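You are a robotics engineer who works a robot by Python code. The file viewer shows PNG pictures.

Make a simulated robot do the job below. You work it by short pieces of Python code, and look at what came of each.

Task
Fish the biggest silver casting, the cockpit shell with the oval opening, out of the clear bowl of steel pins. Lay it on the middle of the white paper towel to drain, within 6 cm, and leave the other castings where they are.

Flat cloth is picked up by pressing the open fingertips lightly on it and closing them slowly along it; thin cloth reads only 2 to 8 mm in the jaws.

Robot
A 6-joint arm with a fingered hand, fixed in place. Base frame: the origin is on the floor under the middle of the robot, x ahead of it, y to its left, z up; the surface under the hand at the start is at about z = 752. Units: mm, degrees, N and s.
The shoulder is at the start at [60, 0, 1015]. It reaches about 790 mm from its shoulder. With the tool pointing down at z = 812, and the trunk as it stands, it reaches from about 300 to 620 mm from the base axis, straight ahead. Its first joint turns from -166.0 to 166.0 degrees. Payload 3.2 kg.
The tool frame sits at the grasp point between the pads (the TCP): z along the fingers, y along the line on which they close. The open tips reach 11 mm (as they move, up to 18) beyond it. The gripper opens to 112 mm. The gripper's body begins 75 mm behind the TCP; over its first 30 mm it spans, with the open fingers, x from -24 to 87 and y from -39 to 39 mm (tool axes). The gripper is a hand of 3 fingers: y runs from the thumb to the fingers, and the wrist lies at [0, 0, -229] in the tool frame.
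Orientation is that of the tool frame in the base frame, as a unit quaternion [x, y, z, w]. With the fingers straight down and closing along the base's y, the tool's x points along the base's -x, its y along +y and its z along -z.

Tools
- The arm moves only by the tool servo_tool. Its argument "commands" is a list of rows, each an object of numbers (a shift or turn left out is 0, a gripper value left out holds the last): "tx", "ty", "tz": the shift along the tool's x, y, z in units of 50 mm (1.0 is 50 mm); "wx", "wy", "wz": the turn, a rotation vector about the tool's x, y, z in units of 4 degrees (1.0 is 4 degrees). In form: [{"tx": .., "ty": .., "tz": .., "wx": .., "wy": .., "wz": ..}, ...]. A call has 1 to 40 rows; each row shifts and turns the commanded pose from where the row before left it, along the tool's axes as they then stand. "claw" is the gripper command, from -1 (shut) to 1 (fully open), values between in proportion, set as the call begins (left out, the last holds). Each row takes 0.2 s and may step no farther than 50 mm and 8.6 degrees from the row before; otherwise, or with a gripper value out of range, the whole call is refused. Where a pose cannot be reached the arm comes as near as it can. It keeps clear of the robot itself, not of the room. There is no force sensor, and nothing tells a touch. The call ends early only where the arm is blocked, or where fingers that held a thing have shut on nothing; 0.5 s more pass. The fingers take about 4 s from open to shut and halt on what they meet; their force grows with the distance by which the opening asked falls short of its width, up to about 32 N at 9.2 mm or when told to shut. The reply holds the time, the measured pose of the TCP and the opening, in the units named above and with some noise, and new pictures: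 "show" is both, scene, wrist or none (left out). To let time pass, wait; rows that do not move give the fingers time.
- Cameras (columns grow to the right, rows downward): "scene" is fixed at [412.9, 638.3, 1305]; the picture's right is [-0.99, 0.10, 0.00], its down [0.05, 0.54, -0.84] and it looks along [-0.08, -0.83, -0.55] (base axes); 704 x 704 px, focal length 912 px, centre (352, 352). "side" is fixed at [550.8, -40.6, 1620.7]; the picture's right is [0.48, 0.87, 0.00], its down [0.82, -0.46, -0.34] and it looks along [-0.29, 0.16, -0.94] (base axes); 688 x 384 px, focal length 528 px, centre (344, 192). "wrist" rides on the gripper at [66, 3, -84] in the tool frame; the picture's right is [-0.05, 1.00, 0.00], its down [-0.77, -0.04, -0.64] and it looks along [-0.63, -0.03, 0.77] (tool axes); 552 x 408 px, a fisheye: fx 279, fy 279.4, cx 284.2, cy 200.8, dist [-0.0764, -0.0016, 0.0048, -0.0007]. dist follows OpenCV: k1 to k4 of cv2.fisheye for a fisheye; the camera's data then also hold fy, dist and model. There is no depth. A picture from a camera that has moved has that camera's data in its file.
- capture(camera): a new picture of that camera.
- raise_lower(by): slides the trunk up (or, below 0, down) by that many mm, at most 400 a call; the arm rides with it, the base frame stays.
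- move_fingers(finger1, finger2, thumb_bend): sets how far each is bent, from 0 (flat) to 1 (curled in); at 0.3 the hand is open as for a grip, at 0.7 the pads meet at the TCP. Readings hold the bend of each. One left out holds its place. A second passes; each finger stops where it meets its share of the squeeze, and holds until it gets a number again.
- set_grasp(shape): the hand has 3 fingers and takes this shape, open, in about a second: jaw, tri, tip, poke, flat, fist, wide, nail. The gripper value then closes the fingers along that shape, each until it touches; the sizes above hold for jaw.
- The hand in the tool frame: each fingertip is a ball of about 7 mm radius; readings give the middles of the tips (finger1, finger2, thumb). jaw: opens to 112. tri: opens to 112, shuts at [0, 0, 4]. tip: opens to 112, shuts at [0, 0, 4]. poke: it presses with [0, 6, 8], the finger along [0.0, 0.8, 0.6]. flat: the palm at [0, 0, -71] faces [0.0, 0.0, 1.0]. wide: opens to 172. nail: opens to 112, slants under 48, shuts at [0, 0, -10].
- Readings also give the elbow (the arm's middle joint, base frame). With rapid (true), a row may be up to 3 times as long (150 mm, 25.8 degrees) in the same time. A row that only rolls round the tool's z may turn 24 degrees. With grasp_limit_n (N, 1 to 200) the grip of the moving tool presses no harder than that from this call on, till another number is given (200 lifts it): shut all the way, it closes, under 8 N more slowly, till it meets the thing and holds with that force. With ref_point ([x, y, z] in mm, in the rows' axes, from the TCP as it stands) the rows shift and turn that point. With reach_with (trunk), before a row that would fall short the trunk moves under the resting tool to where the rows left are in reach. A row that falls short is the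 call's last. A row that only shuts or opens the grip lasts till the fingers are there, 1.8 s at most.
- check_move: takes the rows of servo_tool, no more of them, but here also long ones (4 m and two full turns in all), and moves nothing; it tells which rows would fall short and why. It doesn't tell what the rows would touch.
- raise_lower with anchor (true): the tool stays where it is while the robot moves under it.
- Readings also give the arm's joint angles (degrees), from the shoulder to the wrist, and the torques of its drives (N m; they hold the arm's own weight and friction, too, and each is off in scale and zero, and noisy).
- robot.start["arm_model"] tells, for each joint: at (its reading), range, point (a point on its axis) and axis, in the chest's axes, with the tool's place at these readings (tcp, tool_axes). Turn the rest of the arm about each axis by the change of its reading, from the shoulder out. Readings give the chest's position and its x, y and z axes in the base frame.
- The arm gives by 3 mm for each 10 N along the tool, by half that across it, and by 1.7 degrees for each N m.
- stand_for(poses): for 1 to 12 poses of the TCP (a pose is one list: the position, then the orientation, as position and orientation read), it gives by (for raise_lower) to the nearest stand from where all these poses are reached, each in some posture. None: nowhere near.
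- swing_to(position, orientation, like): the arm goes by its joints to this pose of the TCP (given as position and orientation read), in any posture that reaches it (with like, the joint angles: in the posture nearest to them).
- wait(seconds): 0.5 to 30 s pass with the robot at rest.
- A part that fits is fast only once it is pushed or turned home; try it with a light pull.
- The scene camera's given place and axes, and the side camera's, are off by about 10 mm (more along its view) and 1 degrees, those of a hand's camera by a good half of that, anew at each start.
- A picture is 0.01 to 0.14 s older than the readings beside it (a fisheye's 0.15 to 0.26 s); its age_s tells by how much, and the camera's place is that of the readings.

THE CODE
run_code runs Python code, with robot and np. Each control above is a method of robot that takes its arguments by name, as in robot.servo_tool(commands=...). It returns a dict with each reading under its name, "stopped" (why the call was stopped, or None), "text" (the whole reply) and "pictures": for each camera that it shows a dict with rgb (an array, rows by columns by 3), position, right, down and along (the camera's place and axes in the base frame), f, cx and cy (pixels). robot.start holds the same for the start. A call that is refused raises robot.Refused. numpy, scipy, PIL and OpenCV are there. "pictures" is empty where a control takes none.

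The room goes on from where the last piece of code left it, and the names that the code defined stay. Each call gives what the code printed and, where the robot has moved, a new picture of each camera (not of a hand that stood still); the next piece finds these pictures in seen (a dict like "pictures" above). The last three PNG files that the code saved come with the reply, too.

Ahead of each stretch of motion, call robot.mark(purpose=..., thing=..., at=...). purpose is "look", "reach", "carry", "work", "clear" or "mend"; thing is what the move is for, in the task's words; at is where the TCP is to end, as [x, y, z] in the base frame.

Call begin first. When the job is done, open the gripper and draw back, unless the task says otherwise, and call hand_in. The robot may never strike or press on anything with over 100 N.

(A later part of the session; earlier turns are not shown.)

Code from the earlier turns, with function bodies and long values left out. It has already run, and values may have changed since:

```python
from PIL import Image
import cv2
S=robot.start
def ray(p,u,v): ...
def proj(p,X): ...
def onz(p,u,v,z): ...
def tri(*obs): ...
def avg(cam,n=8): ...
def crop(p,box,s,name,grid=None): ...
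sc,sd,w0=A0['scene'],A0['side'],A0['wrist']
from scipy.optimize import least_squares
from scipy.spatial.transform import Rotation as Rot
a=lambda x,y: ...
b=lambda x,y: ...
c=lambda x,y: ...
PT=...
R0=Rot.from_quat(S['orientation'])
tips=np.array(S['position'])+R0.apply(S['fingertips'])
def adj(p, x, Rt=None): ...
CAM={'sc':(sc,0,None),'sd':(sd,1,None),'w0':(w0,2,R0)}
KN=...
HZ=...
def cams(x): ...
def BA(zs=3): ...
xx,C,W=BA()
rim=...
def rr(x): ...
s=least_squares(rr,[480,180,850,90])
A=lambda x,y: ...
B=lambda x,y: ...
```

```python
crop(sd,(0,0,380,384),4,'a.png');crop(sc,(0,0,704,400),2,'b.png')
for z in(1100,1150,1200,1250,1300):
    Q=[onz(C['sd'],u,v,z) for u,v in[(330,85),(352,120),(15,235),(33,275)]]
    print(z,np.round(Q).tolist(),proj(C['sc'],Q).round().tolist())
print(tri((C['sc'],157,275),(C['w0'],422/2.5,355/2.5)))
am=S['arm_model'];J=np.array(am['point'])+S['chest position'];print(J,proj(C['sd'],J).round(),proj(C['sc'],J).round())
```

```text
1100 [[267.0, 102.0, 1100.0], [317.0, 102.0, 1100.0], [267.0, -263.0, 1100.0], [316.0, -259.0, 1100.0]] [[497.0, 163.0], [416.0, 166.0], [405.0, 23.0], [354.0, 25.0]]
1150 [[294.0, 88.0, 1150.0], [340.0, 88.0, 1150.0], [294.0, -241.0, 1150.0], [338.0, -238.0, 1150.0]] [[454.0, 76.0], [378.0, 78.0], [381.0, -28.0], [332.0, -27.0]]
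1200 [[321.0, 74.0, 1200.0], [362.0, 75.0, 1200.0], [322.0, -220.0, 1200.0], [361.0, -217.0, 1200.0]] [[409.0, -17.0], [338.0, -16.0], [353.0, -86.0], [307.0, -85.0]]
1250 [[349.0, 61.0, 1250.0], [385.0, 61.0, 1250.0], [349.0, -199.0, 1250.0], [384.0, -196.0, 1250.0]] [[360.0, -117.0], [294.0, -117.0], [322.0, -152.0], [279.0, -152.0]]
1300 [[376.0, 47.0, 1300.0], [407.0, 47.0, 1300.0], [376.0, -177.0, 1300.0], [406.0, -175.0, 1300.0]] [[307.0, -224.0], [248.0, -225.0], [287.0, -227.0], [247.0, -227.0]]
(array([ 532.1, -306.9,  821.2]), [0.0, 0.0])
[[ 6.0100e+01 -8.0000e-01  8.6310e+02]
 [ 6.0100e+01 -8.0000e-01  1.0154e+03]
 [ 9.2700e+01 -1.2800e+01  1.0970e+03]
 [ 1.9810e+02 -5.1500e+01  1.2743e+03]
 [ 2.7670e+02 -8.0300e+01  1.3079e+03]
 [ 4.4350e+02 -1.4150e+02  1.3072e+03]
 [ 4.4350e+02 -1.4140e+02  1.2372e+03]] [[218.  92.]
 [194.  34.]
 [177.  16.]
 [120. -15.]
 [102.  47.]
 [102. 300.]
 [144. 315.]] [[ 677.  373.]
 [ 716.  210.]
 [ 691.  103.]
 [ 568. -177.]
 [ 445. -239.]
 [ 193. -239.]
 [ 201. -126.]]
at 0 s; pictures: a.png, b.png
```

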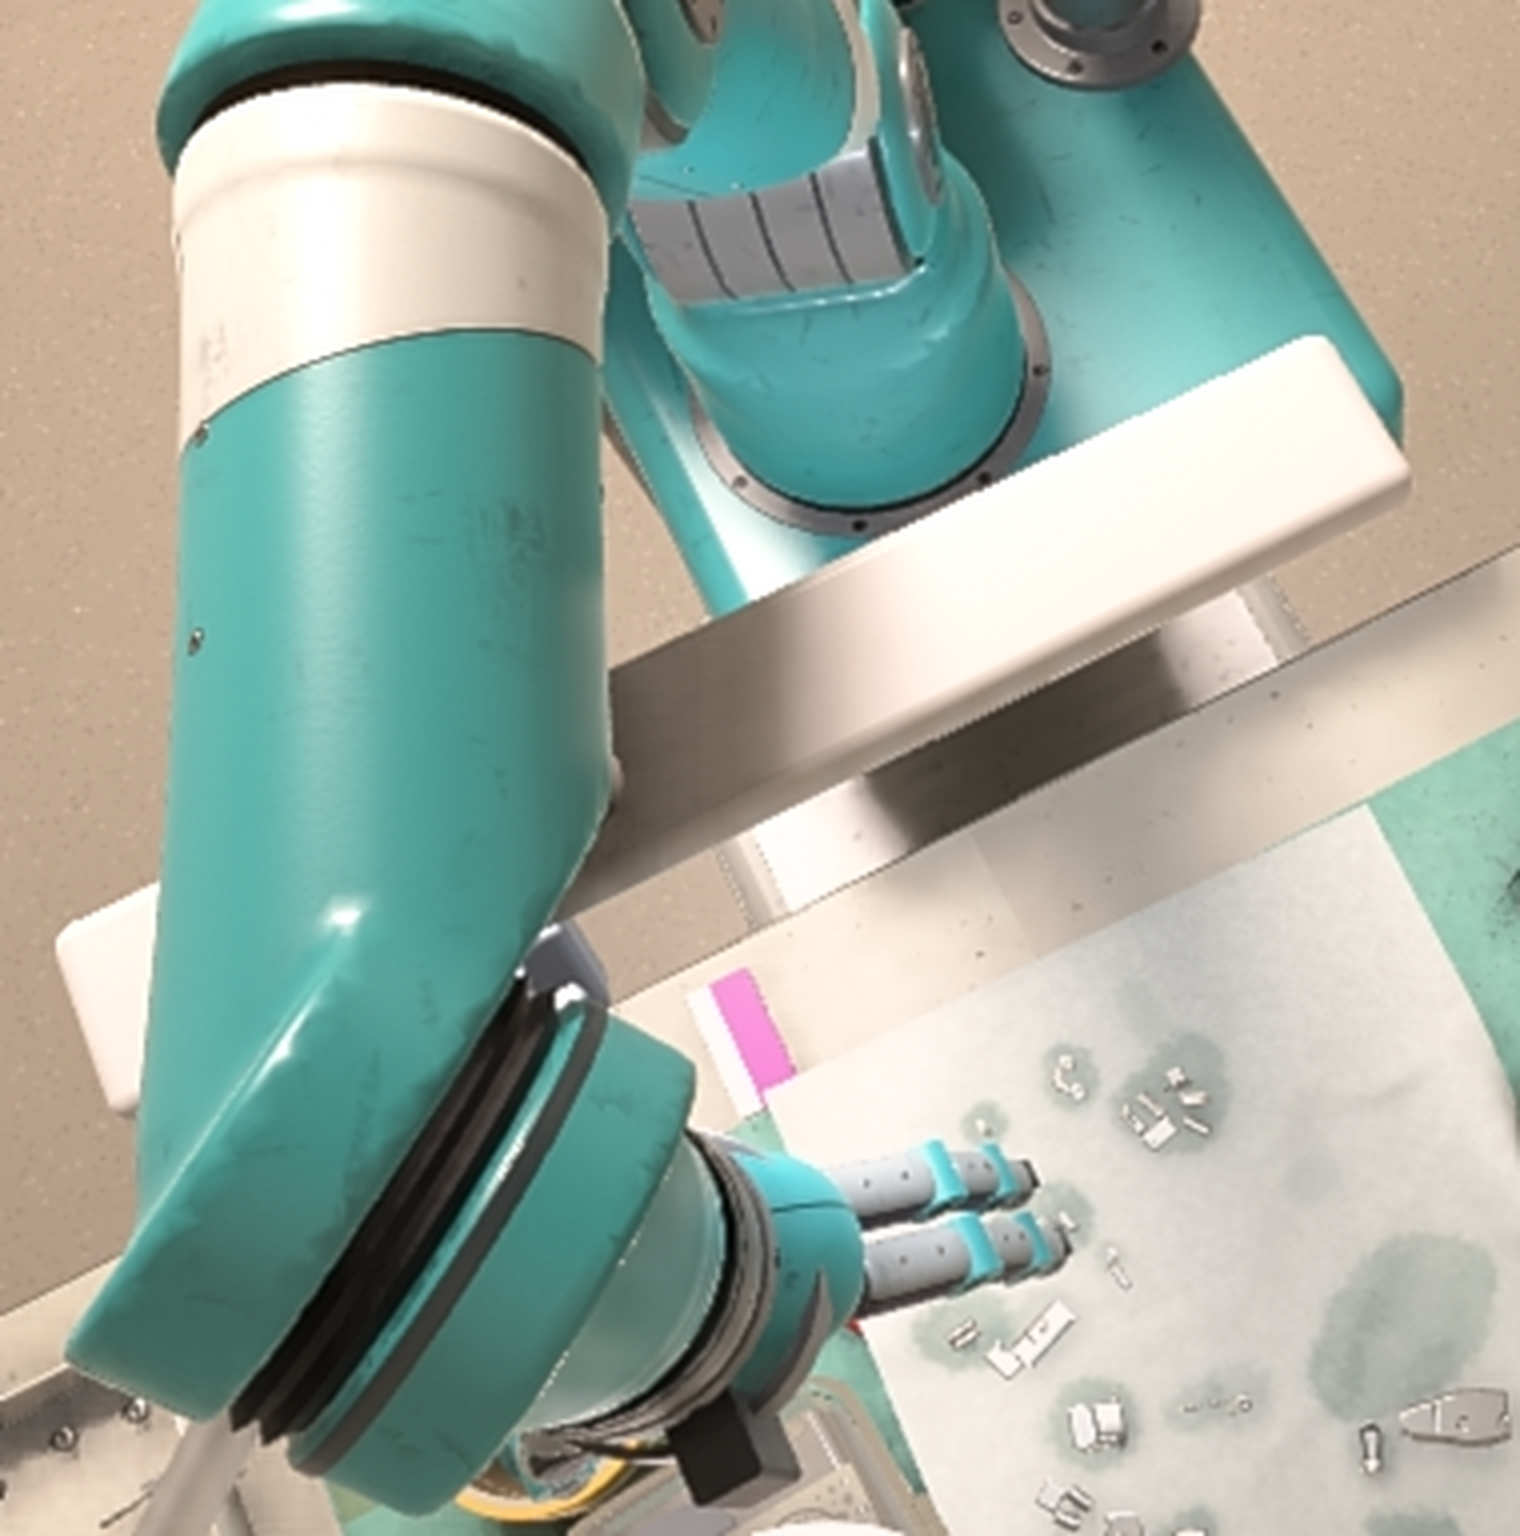

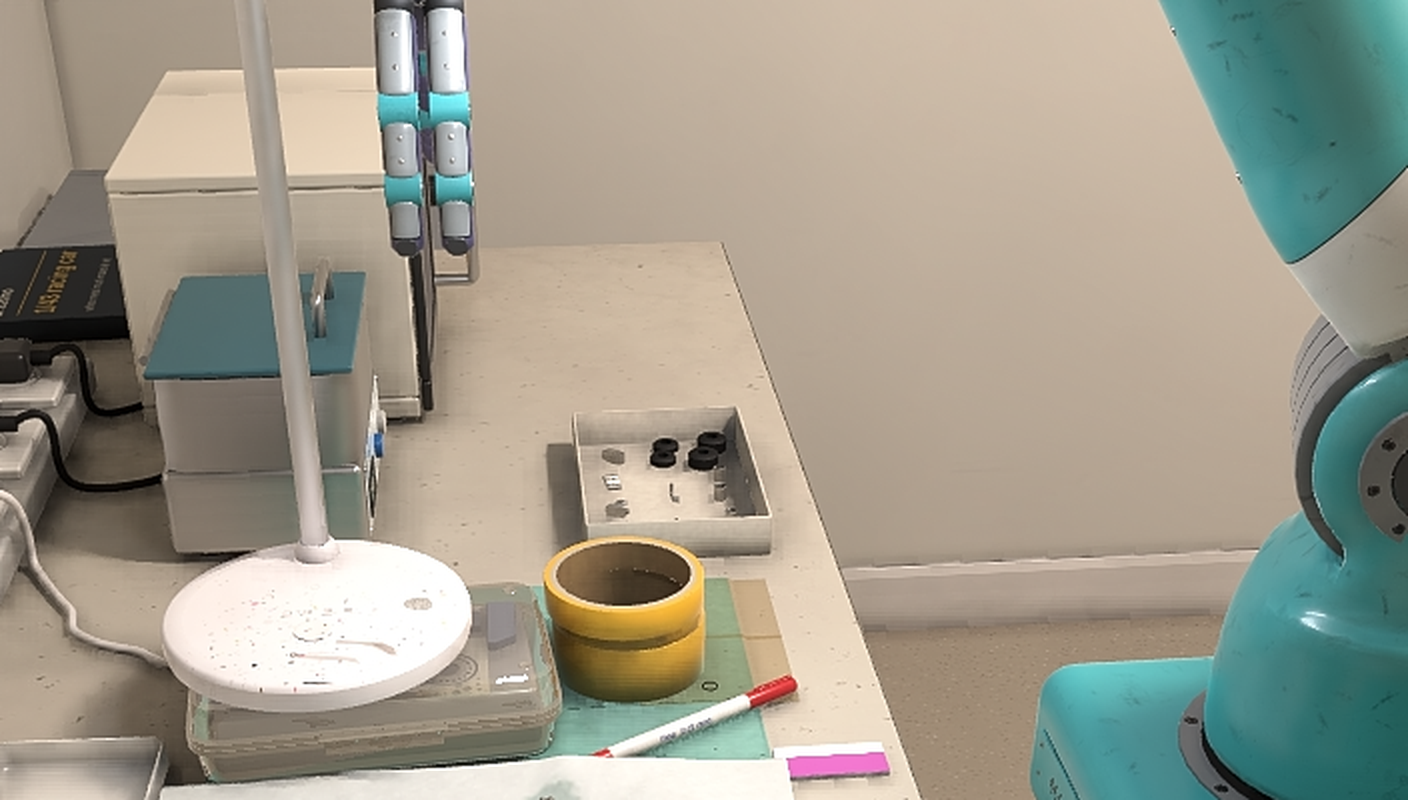

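```python
print('table edge',[onz(C['sc'],u,v,750).round() for u,v in[(361,121),(570,704),(440,345)]],[onz(C['sd'],u,v,750).round() for u,v in[(380,137),(153,251)]])
print('box',[onz(C['sc'],u,v,863).round() for u,v in[(522,340),(615,548),(560,430)]],onz(C['sd'],350,100,855).round())
for z in (800,815,830): print('box low',z,[onz(C['sc'],u,v,z).round() for u,v in[(515,390),(612,605)]])
print('blue',[ (z,onz(C['sd'],530,158,z).round(),onz(C['sd'],570,190,z).round()) for z in(820,860,900)],onz(C['sd'],513,180,750).round(),onz(C['sd'],601,302,750).round())
print('bottle',onz(C['sd'],466,125,750).round())
def arm(tcp,sz):
    w=np.array(tcp,float)+[0,0,229]; r=np.hypot(w[0]-60,w[1]); h=w[2]-sz; d=np.hypot(r,h); L1,L2=297.8,263.4
    an=np.arctan2(h,r)+np.arccos((L1**2+d*d-L2**2)/(2*L1*d)); e=L1*np.array([np.cos(an),np.sin(an)])
    f=np.array([r,h])-e; fa=np.arctan2(f[1],f[0])-np.arcsin(33.9/L2); f0=e+33.9*np.array([-np.sin(fa),np.cos(fa)])
    u=np.array([w[0]-60,w[1]])/r; T=lambda p:np.array([60+u[0]*p[0],u[1]*p[0],sz+p[1]])
    return T([0,0]),T(e),T(f0),w
def clear(tcp,sz):
    s_,e,f0,w=arm(tcp,sz); out=[]
    for lo,hi in[((321,-220,1190),(364,76,1206)),((343,-203,1228),(383,64,1245))]:
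        m=1e9
        for p,q,rad in[(s_,e,55),(e,f0,55),(f0,f0+(w-f0)*.33,46),(f0,w,38),(w,w,62),(w,w-[0,0,150],45)]:
            X=p+np.linspace(0,1,40)[:,None]*(q-p); m=min(m,np.linalg.norm(X-np.clip(X,lo,hi),axis=1).min()-rad)
        out.append(round(m))
    return out,e.round()
pol=lambda az,r,z:[60+r*np.cos(np.radians(az)),r*np.sin(np.radians(az)),z]
for az in(-20,-10,0,10,20,30): print(az,clear(pol(az,408,1077),1015))
for az in(23,30,34,38): print(az,np.round(pol(az,408,0)),[clear(pol(az,408,1077-d),1015-d)[0] for d in(0,50,100,150,190)])
for sz in(825,800):
  for t in[(398,228,887),(440,200,880),(478,178,870),(478,178,778),(465,70,865),(455,20,850),(447,-37,800),(447,-37,758),(447,-37,850)]: print(sz,t,clear(t,sz))
```

```text
table edge [array([  217., -1029.,   750.]), array([214., 235., 750.]), array([ 217., -242.,  750.])] [array([215., 225., 750.]), array([ 215., -217.,  750.])]
box [array([180., -67., 863.]), array([187., 199., 863.]), array([185.,  69., 863.])] [173. 184. 855.]
box low 800 [array([177., -76., 800.]), array([177., 193., 800.])]
box low 815 [array([184., -56., 815.]), array([184., 206., 815.])]
box low 830 [array([191., -35., 830.]), array([191., 219., 830.])]
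blue [(820, array([395., 403., 820.]), array([472., 427., 820.])), (860, array([403., 381., 860.]), array([476., 403., 860.])), (900, array([410., 359., 900.]), array([480., 380., 900.]))] [401. 390. 750.] [647. 393. 750.]
bottle [270. 377. 750.]
-20 ([34, 15], array([ 198.,  -50., 1274.]))
-10 ([53, 24], array([ 204.,  -25., 1274.]))
0 ([59, 24], array([ 207.,    0., 1274.]))
10 ([53, 24], array([ 204.,   25., 1274.]))
20 ([57, 34], array([ 198.,   50., 1274.]))
30 ([78, 68], array([ 187.,   73., 1274.]))
23 [436. 159.   0.] [[65, 43], [22, 15], [-6, 18], [8, 50], [41, 84]]
30 [413. 204.   0.] [[78, 68], [42, 49], [26, 51], [33, 74], [56, 101]]
34 [398. 228.   0.] [[88, 82], [55, 66], [41, 68], [47, 86], [67, 111]]
38 [382. 251.   0.] [[98, 96], [69, 82], [57, 83], [62, 99], [80, 123]]
825 (398, 228, 887) ([67, 111], array([ 181.,   82., 1084.]))
825 (440, 200, 880) ([55, 100], array([ 209.,   79., 1070.]))
825 (478, 178, 870) ([61, 103], array([ 240.,   77., 1050.]))
825 (478, 178, 778) ([75, 119], array([ 239.,   76., 1050.]))
825 (465, 70, 865) ([39, 82], array([ 206.,   25., 1084.]))
825 (455, 20, 850) ([43, 86], array([ 192.,    7., 1092.]))
825 (447, -37, 800) ([59, 102], array([ 192.,  -13., 1092.]))
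825 (447, -37, 758) ([69, 112], array([ 204.,  -14., 1085.]))
825 (447, -37, 850) ([44, 88], array([ 185.,  -12., 1095.]))
800 (398, 228, 887) ([80, 125], array([ 185.,   84., 1057.]))
800 (440, 200, 880) ([72, 117], array([ 215.,   81., 1041.]))
800 (478, 178, 870) ([82, 124], array([ 248.,   80., 1017.]))
800 (478, 178, 778) ([96, 140], array([ 236.,   75., 1028.]))
800 (465, 70, 865) ([56, 95], array([ 208.,   26., 1057.]))
800 (455, 20, 850) ([59, 101], array([ 192.,    7., 1067.]))
800 (447, -37, 800) ([74, 117], array([ 188.,  -12., 1069.]))
800 (447, -37, 758) ([86, 130], array([ 196.,  -13., 1064.]))
800 (447, -37, 850) ([60, 100], array([ 185.,  -12., 1070.]))
at 0 s; pictures: none, as the robot has not moved
```

```python
from scipy.interpolate import PchipInterpolator,CubicSpline
Rdown=Rot.from_quat([0,1,0,0])
def Ry(yaw): return Rot.from_euler('z',yaw,degrees=True)*Rdown
def mkrows(p0,Ra,pts,Rs):
    rows=[];p=np.array(p0,float);R=Ra
    for q,Rq in zip(pts,Rs):
        t=R.inv().apply(np.array(q)-p)/50; w=np.degrees((R.inv()*Rq).as_rotvec())/4
        rows.append(dict(zip(('tx','ty','tz','wx','wy','wz'),map(float,np.r_[t,w])))); p=np.array(q,float);R=Rq
    return rows
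def ease(n): 
    t=np.arange(1,n+1)/n; return t*t*(3-2*t)
def slerp(Ra,Rb,s): return Ra*Rot.from_rotvec((Ra.inv()*Rb).as_rotvec()*s)
cur_p=np.array([443.1,-140.5,1077.7]);cur_R=R0
s=ease(14); az0=np.degrees(np.arctan2(cur_p[1],cur_p[0]-60))
pts=[pol(az0+(31-az0)*u,408+10*u*u,1077.7) for u in s]; Rs=[slerp(cur_R,Ry(49.4),u) for u in s]
rows=mkrows(cur_p,cur_R,pts,Rs)
print(np.round(pts)); print([clear(pol(31,418,1077-d),1015-d)[0] for d in(0,50,80,100,120,150,195)])
print(robot.check_move(commands=rows)['text'])
```

```text
[[ 445. -135. 1078.]
 [ 450. -121. 1078.]
 [ 456.  -99. 1078.]
 [ 462.  -71. 1078.]
 [ 467.  -37. 1078.]
 [ 470.   -0. 1078.]
 [ 469.   39. 1078.]
 [ 464.   78. 1078.]
 [ 457.  114. 1078.]
 [ 447.  148. 1078.]
 [ 437.  175. 1078.]
 [ 428.  197. 1078.]
 [ 421.  210. 1078.]
 [ 418.  215. 1078.]]
[[75, 67], [40, 51], [28, 51], [26, 54], [26, 60], [35, 76], [63, 108]]
every row is in reach
fingertips at the last pose, as now bent (base frame): [[365.0, 248.0, 1074.0], [378.0, 263.0, 1074.0], [467.0, 174.0, 1075.0]]
at 0 s; pictures: scene, wrist, side
```

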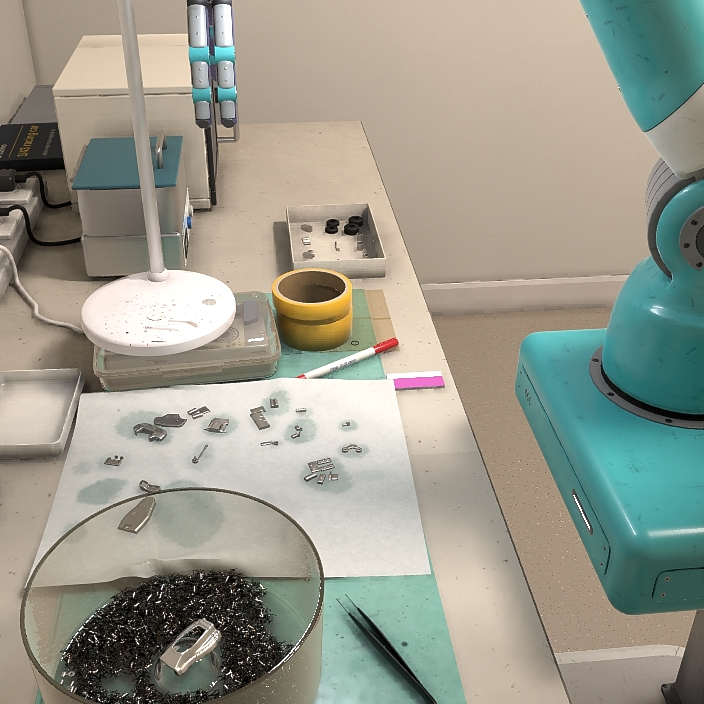

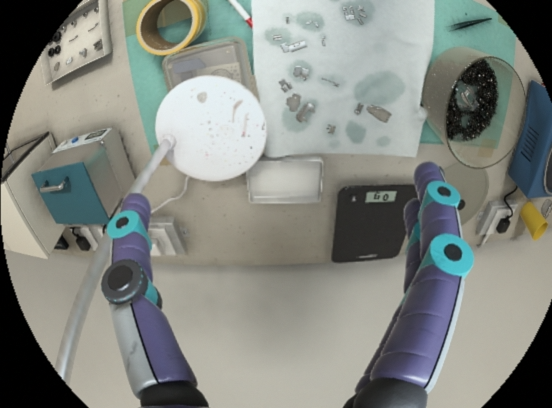

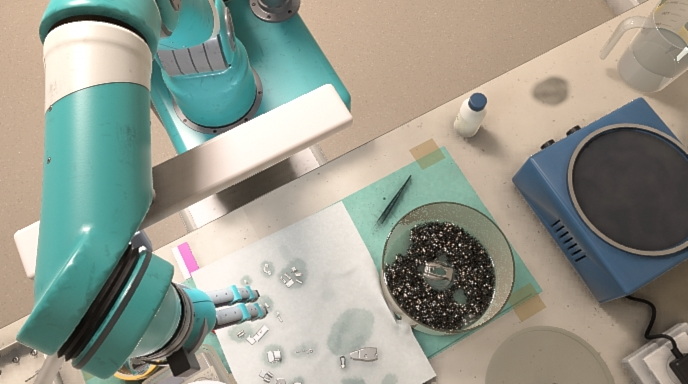

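```python
robot.mark(purpose="reach",thing="cockpit shell casting",at=[478,178,782])
r=robot.servo_tool(commands=rows,claw=-0.1)
print(r['text']); cur_p=np.array(pts[-1]);cur_R=Rs[-1]; r1=r
A1={c_:avg(c_,6) for c_ in('scene','side','wrist')}
```

```text
clock: 3.2
position: [418.0, 215.3, 1079.1]
orientation: [-0.417, 0.909, 0.001, 0.001]
width: 51.5
shape: jaw
bend: [0.52, 0.52, 0.51]
fingertips: [[9.6, 31.2, 4.6], [-10.5, 31.8, 3.7], [-0.1, -32.5, 3.4]]
joint angles: [-30.9, 25.4, 0.0, 63.3, -36.1, 111.1, -144.4]
joint torques: [0.49, -11.32, -0.46, -3.31, 0.08, 0.04, -0.1]
elbow: [194.3, 79.1, 1267.0]
joints allow a turn about the tool's z of: [310.0, -20.0]
trunk travel left (down, up): [-498.0, 92.0]
chest position: [-0.0, -0.7, 1015.3]
chest axes: [[1.0, 0.0, 0.0001], [0.0, 1.0, -0.0001], [-0.0001, 0.0001, 1.0]]
at 3 s; pictures: scene, wrist, side
```

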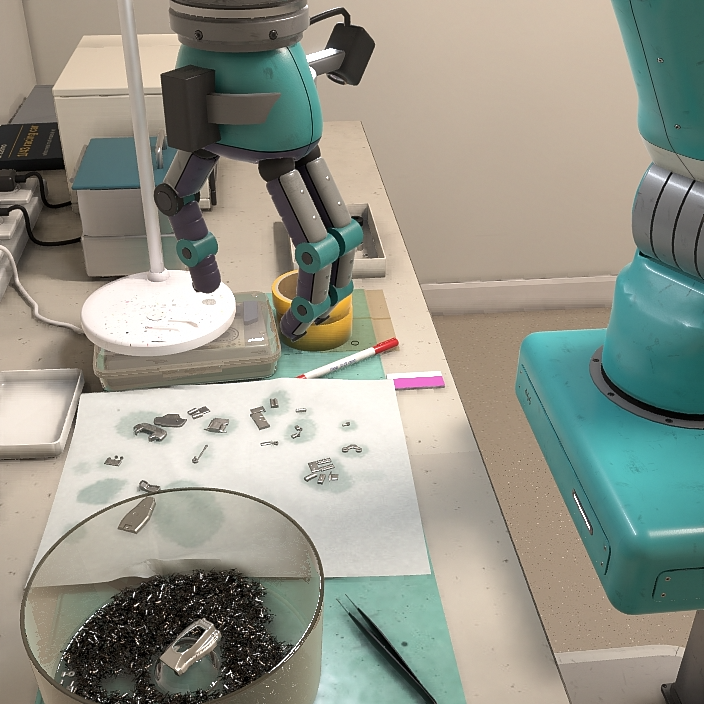

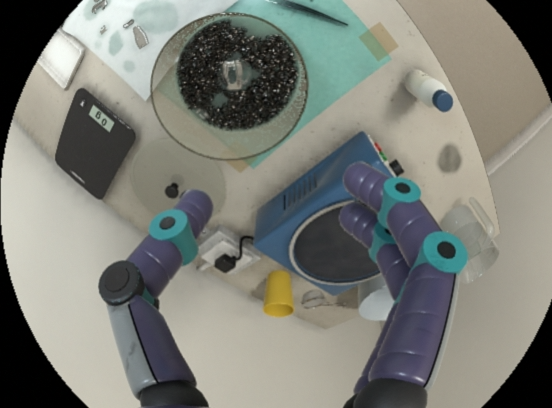

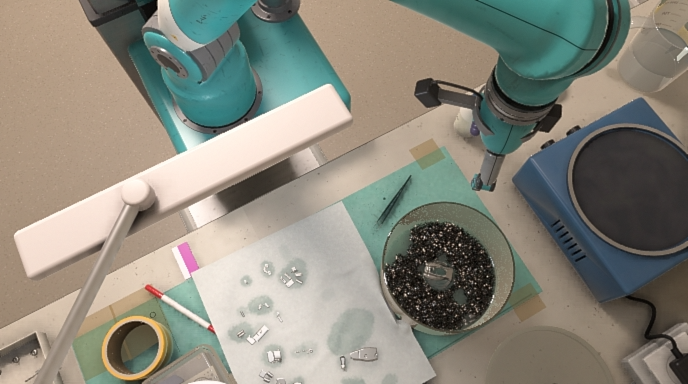

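```python
robot.mark(purpose="reach",thing="cockpit shell casting",at=[478,178,782])
r=robot.raise_lower(by=-205); print(r['text']); r2=r
A2={c_:avg(c_,6) for c_ in('scene','side','wrist')}
R2=Rot.from_quat(r['orientation'])
u,v=proj(adj(A2['wrist'],xx[12:18],R2),[478,178,778])[0];print(u,v)
u,v=int(u),int(v);crop(A2['wrist'],(u-50,v-50,u+50,v+50),10,'a.png')
crop(A1['scene'],(140,130,390,360),5,'b.png')
```

```text
clock: 6.1
position: [419.0, 214.9, 873.4]
orientation: [-0.417, 0.909, 0.001, 0.001]
width: 51.5
shape: jaw
bend: [0.52, 0.52, 0.51]
fingertips: [[9.6, 31.2, 4.6], [-10.5, 31.8, 3.7], [-0.1, -32.5, 3.4]]
joint angles: [-30.9, 25.4, 0.0, 63.0, -36.2, 111.5, -144.7]
joint torques: [-0.04, -10.96, -0.41, -3.21, 0.08, 0.0, -0.03]
elbow: [192.8, 79.3, 1061.0]
trunk travel left (down, up): [-293.0, 297.0]
chest position: [0.4, -0.3, 808.6]
chest axes: [[1.0, 0.0, 0.0], [0.0, 1.0, -0.0001], [0.0, 0.0001, 1.0]]
185.7661363553461 136.24658172018172
at 6 s; pictures: scene, wrist, side, a.png, b.png
```

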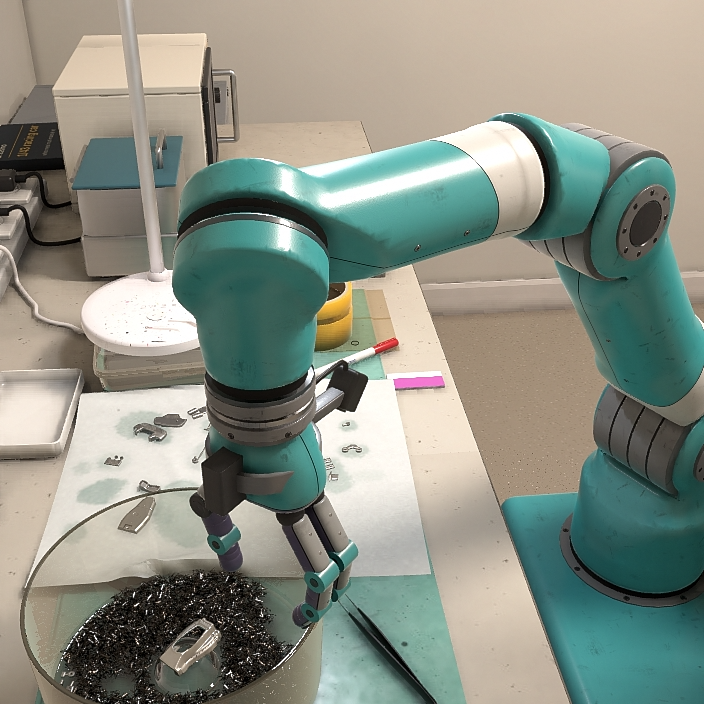

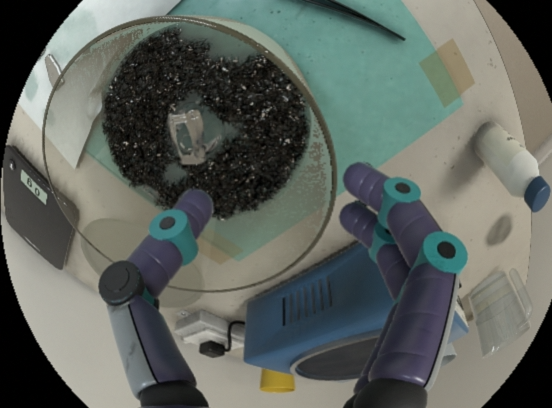

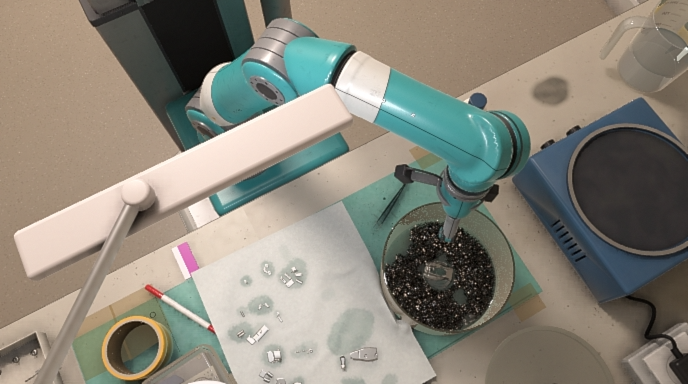

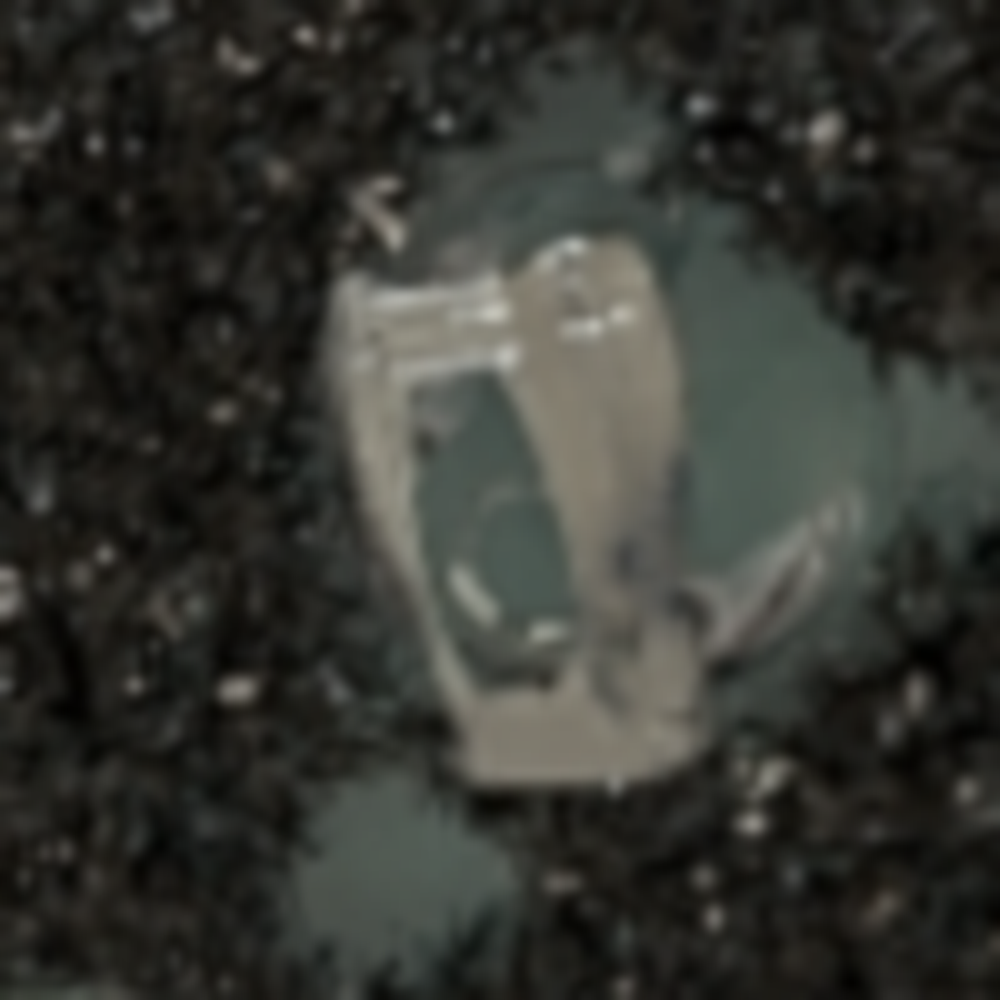

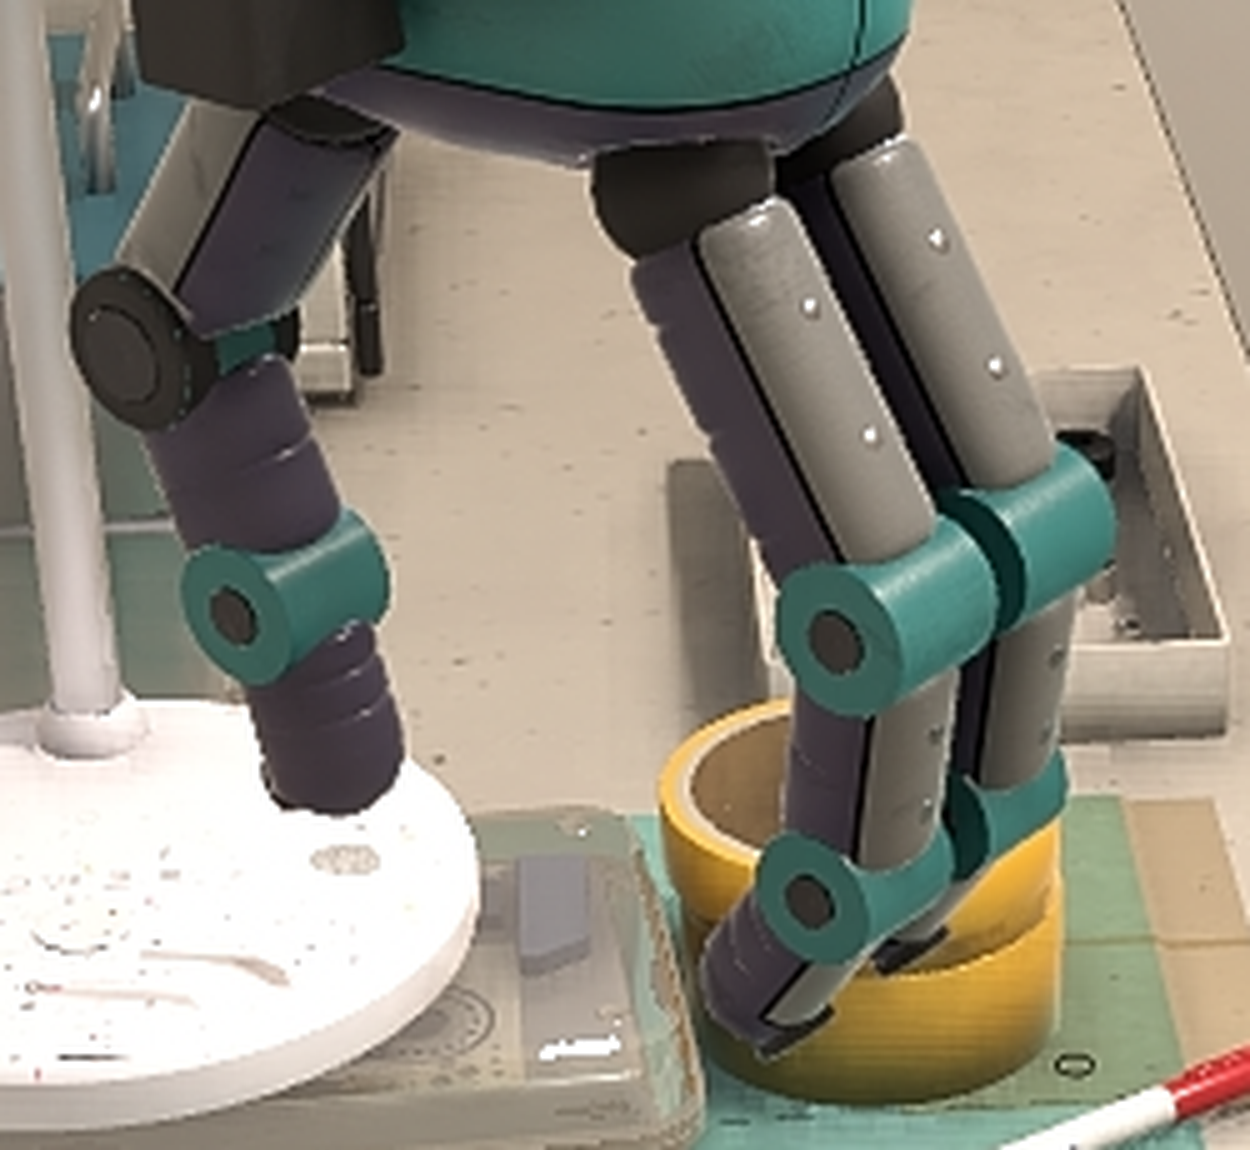

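```python
def bez(ctrl,ss):
    ctrl=np.array(ctrl,float); t=np.linspace(0,1,400)[:,None]; Pn=[np.repeat(c_[None],400,0) for c_ in ctrl]
    while len(Pn)>1: Pn=[(1-t)*p+t*q for p,q in zip(Pn[:-1],Pn[1:])]
    X=Pn[0]; L=np.r_[0,np.cumsum(np.linalg.norm(np.diff(X,axis=0),axis=1))]; L/=L[-1]
    return [np.array([np.interp(u,L,X[:,k]) for k in range(3)]) for u in ss]
cur_p=np.array([418.6,215.1,873.2])
pts=bez([cur_p,[470,182,873],[477.5,177,868],[477.5,177,815]],ease(8)); print(np.round(pts))
rows=mkrows(cur_p,cur_R,pts,[cur_R]*len(pts))
robot.mark(purpose="reach",thing="cockpit shell casting",at=[478,177,782])
r=robot.servo_tool(commands=rows); print(r['text']); r3=r; cur_p=pts[-1]
A3={c_:avg(c_,8) for c_ in('scene','side','wrist')}
R3=Rot.from_quat(r['orientation']); w3=adj(A3['wrist'],xx[12:18],R3)
u,v=proj(w3,[478,178,778])[0];print(u,v)
crop(A3['wrist'],(220,70,340,190),9,'a.png')
crop(A3['scene'],(100,520,290,704),6,'b.png')
```

```text
[[423. 213. 873.]
 [433. 206. 873.]
 [448. 196. 872.]
 [465. 185. 866.]
 [475. 179. 850.]
 [477. 177. 832.]
 [477. 177. 820.]
 [478. 177. 815.]]
clock: 8.1
position: [476.7, 176.6, 815.4]
orientation: [-0.417, 0.909, 0.001, 0.0]
width: 51.5
shape: jaw
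bend: [0.52, 0.52, 0.51]
fingertips: [[9.6, 31.2, 4.6], [-10.5, 31.8, 3.7], [-0.1, -32.5, 3.4]]
joint angles: [-22.8, 32.9, 0.0, 63.7, -30.8, 100.3, -147.3]
joint torques: [-0.01, -13.41, -0.45, -3.21, 0.04, 0.03, -0.06]
elbow: [232.5, 72.9, 1041.3]
joints allow a turn about the tool's z of: [320.0, -20.0]
trunk travel left (down, up): [-293.0, 297.0]
chest position: [0.5, -0.3, 809.1]
chest axes: [[1.0, 0.0, -0.0001], [0.0, 1.0, -0.0001], [0.0001, 0.0001, 1.0]]
279.476606671417 163.0421613266756
at 8 s; pictures: scene, wrist, side, a.png, b.png
```

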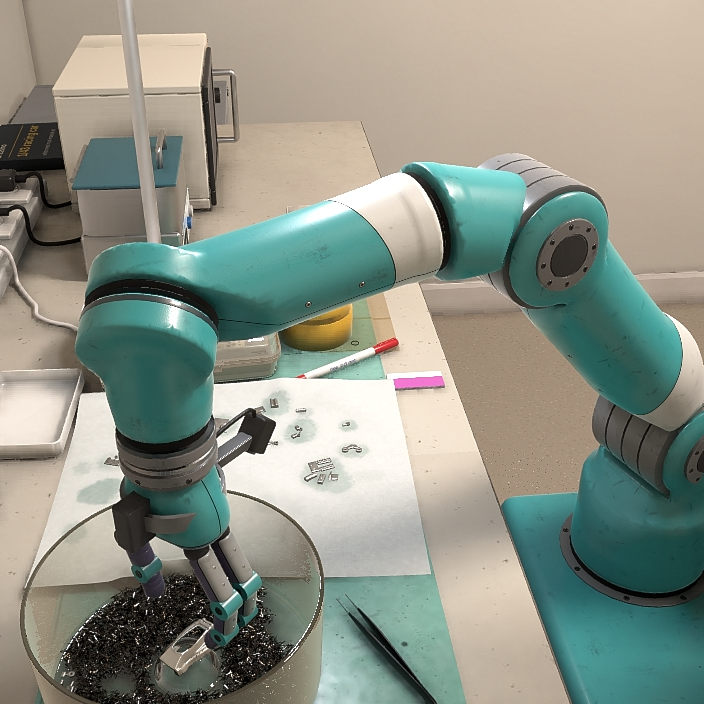

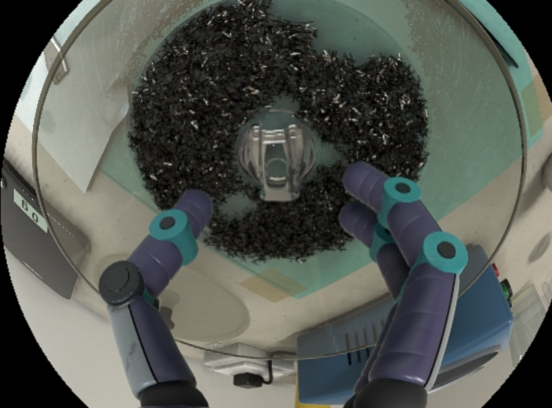

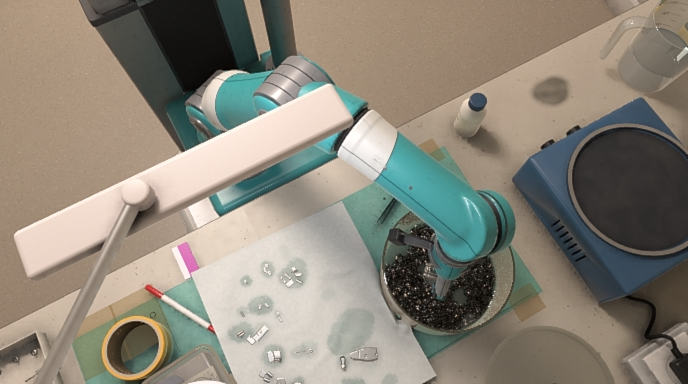

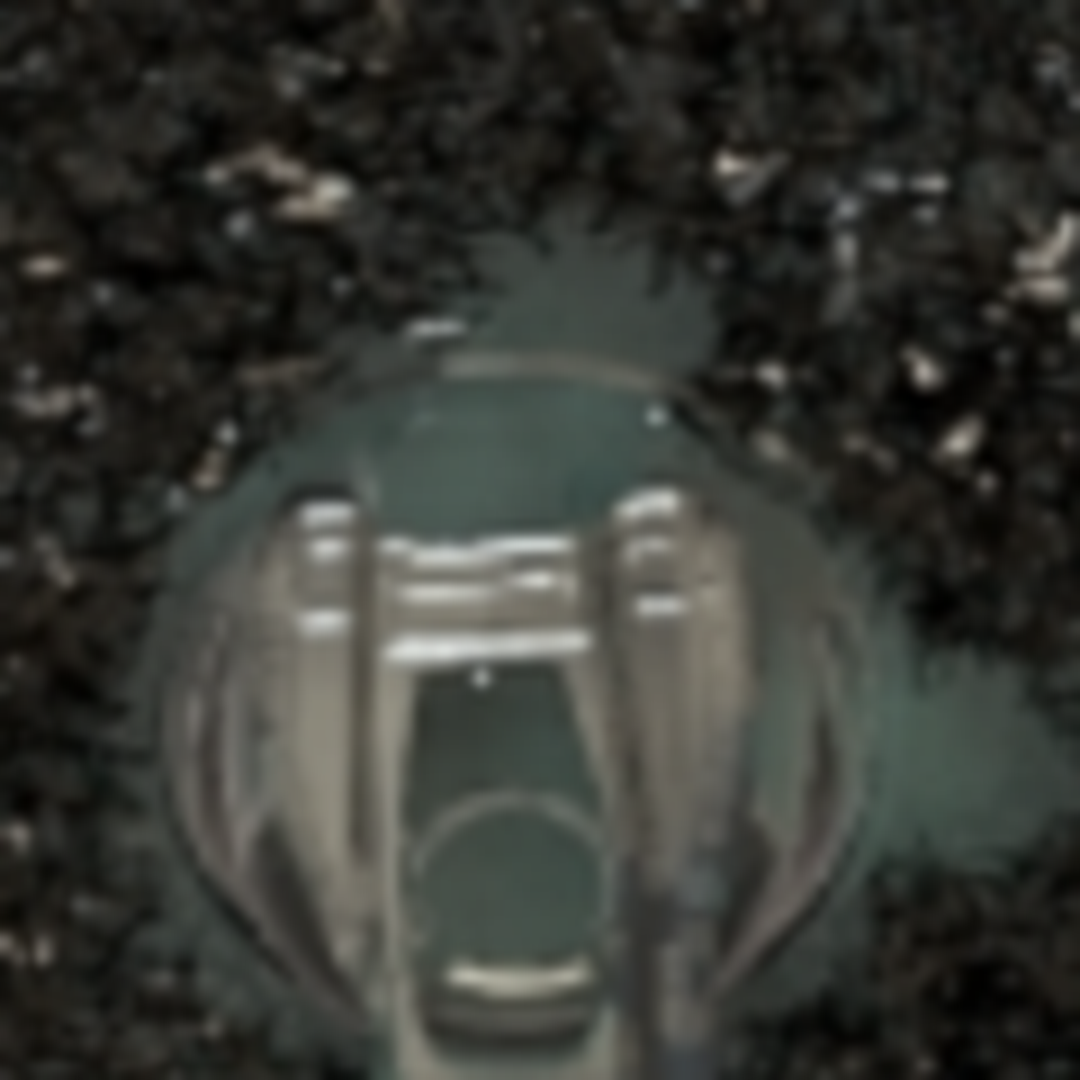

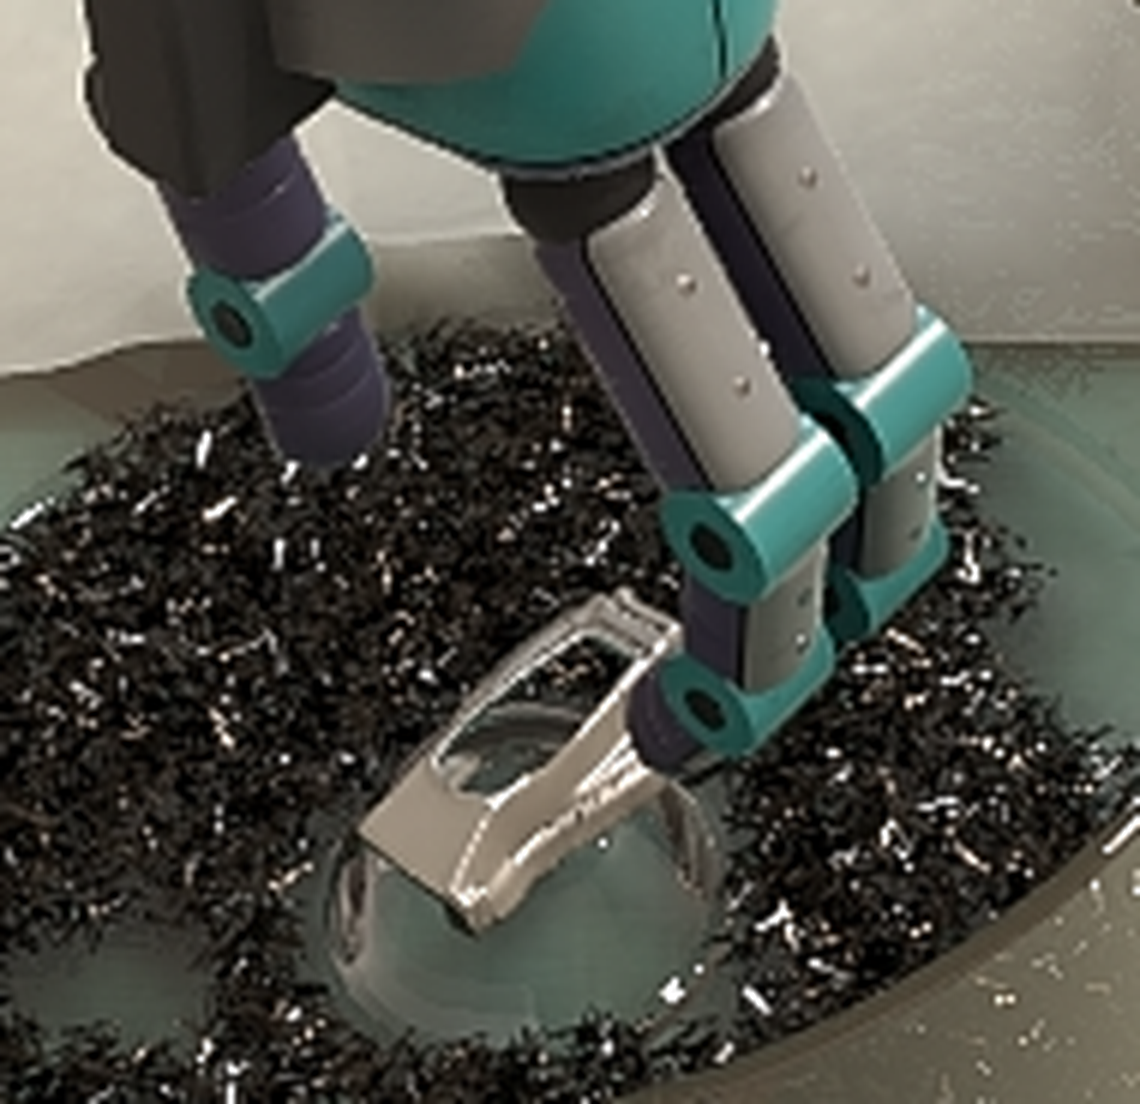

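```python
w2=adj(A2['wrist'],xx[12:18],R2); R1=Rot.from_quat(r1['orientation']); w1=adj(A1['wrist'],xx[12:18],R1)
D=lambda x,y:(w2,135+x/10,86+y/10)
E=lambda x,y:(w3,220+x/9,70+y/9)
tl=lambda X:(cur_R.inv().apply(np.array(X)-cur_p)).round(1)
for nm,o in [('oRL',[A(580,230),D(410,388),E(415,672)]),('oRR',[A(668,275),D(500,372),E(562,660)]),('RL',[A(645,150),D(362,290),E(385,543)]),('RR',[A(750,212),D(498,280),E(577,538)]),('FL',[A(165,585),D(470,782)]),('FR',[A(345,710),D(655,780)]),('FRb',[A(380,780),D(708,740)])]:
    X,e=tri(*o);print(nm,X,e,tl(X), tri(*o[1:]) if len(o)>2 else '')
for rr_,AA in((r1,A1),(r2,A2),(r3,A3)):
    T=np.array(rr_['position'])+Rot.from_quat(rr_['orientation']).apply(rr_['fingertips']); print(proj(C['sc'],T).round(1).tolist())
print((proj(C['sc'],T)-[100,520])*6)
T1=np.array(r1['position'])+R1.apply(r1['fingertips']);print((proj(C['sc'],T1)-[140,130])*5)
def ontool(p,u,v,pos,R,x):
    o,d=ray(p,u,v);o=R.inv().apply(o-pos);d=R.inv().apply(d);return (o+d*(x-o[0])/d[0]).round(1)
print('nail',[ontool(C['sc'],140+x/5,130+y/5,np.array(r1['position']),R1,k) for x,y,k in[(760,1056,-13),(790,1043,-8),(811,902,-20),(839,640,-20)]])
def cropg(p,box,s,name,g=0.7):
    q=dict(p);q['rgb']=(255*(p['rgb']/255.)**g).astype(np.uint8);crop(q,box,s,name)
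cropg(A3['wrist'],(220,100,340,220),9,'a.png')
# top-down rectified view in tool axes
def rect(p,z,ctr,R,half=35,s=14,name='b.png'):
    g=(np.arange(2*half*s)+.5)/s-half; Y,X=np.meshgrid(g,-g)
    Pw=np.array([ctr[0],ctr[1],z])+np.outer(X.ravel(),R.apply([1,0,0]))+np.outer(Y.ravel(),R.apply([0,1,0])); Pw[:,2]=z
    uv=(proj(p,Pw)-.5).astype(np.float32).reshape(len(g),len(g),2)
    im=cv2.remap((255*(p['rgb']/255.)**.7).astype(np.uint8),uv[...,0],uv[...,1],cv2.INTER_CUBIC)
    for i in range(-(half//10)*10,half+1,10):
        for j in range(-(half//10)*10,half+1,10): cv2.circle(im,((i+half)*s,(j+half)*s),5 if i==j==0 else 2,(255,0,0),-1)
    Image.fromarray(im).save(name)
rect(w3,775,cur_p,cur_R)
rect(w1,775,cur_p,cur_R,name='c.png')
```

```text
oRL [473.7 166.  781. ] [0.7, 0.6, 0.8] [10.8 -4.3 34. ] (array([475.6, 166.6, 777.9]), [0.1, 0.1])
oRR [467.8 170.5 781.2] [0.7, 0.6, 0.8] [11.2  3.1 33.8] (array([469.5, 171.1, 778.5]), [0.1, 0.1])
RL [469.7 159.3 781.1] [0.8, 0.4, 0.5] [18.5 -5.6 33.9] (array([470. , 159.2, 781.4]), [0.1, 0.1])
RR [462.5 166.  781.3] [0.6, 0.6, 0.8] [18.1  4.2 33.7] (array([464.2, 166.6, 778.1]), [0.0, 0.0])
FL [498.7 190.1 779.1] [0.5, 0.5] [-23.7  -7.6  35.9] 
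FR [487.1 201.  779.6] [0.9, 0.9] [-24.5   8.3  35.4] 
FRb [485.  202.8 774.5] [0.5, 0.5] [-24.5  11.1  40.5] 
[[315.0, 311.3], [291.2, 326.9], [206.6, 281.8]]
[[318.4, 597.5], [299.4, 617.7], [230.3, 562.4]]
[[231.4, 620.3], [212.1, 639.1], [154.2, 587.6]]
[[788.33214199 601.73030505]
 [672.85086111 714.61100354]
 [325.34980659 405.49552454]]
[[875.21629493 906.4952284 ]
 [756.10498097 984.6665625 ]
 [333.18173729 758.84540308]]
nail [array([-13. ,  34. ,   9.7]), array([-8. , 33.8, 10.8]), array([-20. ,  46.2, -14.8]), array([-20. ,  50.1, -42.6])]
at 8 s; pictures: a.png, b.png, c.png
```

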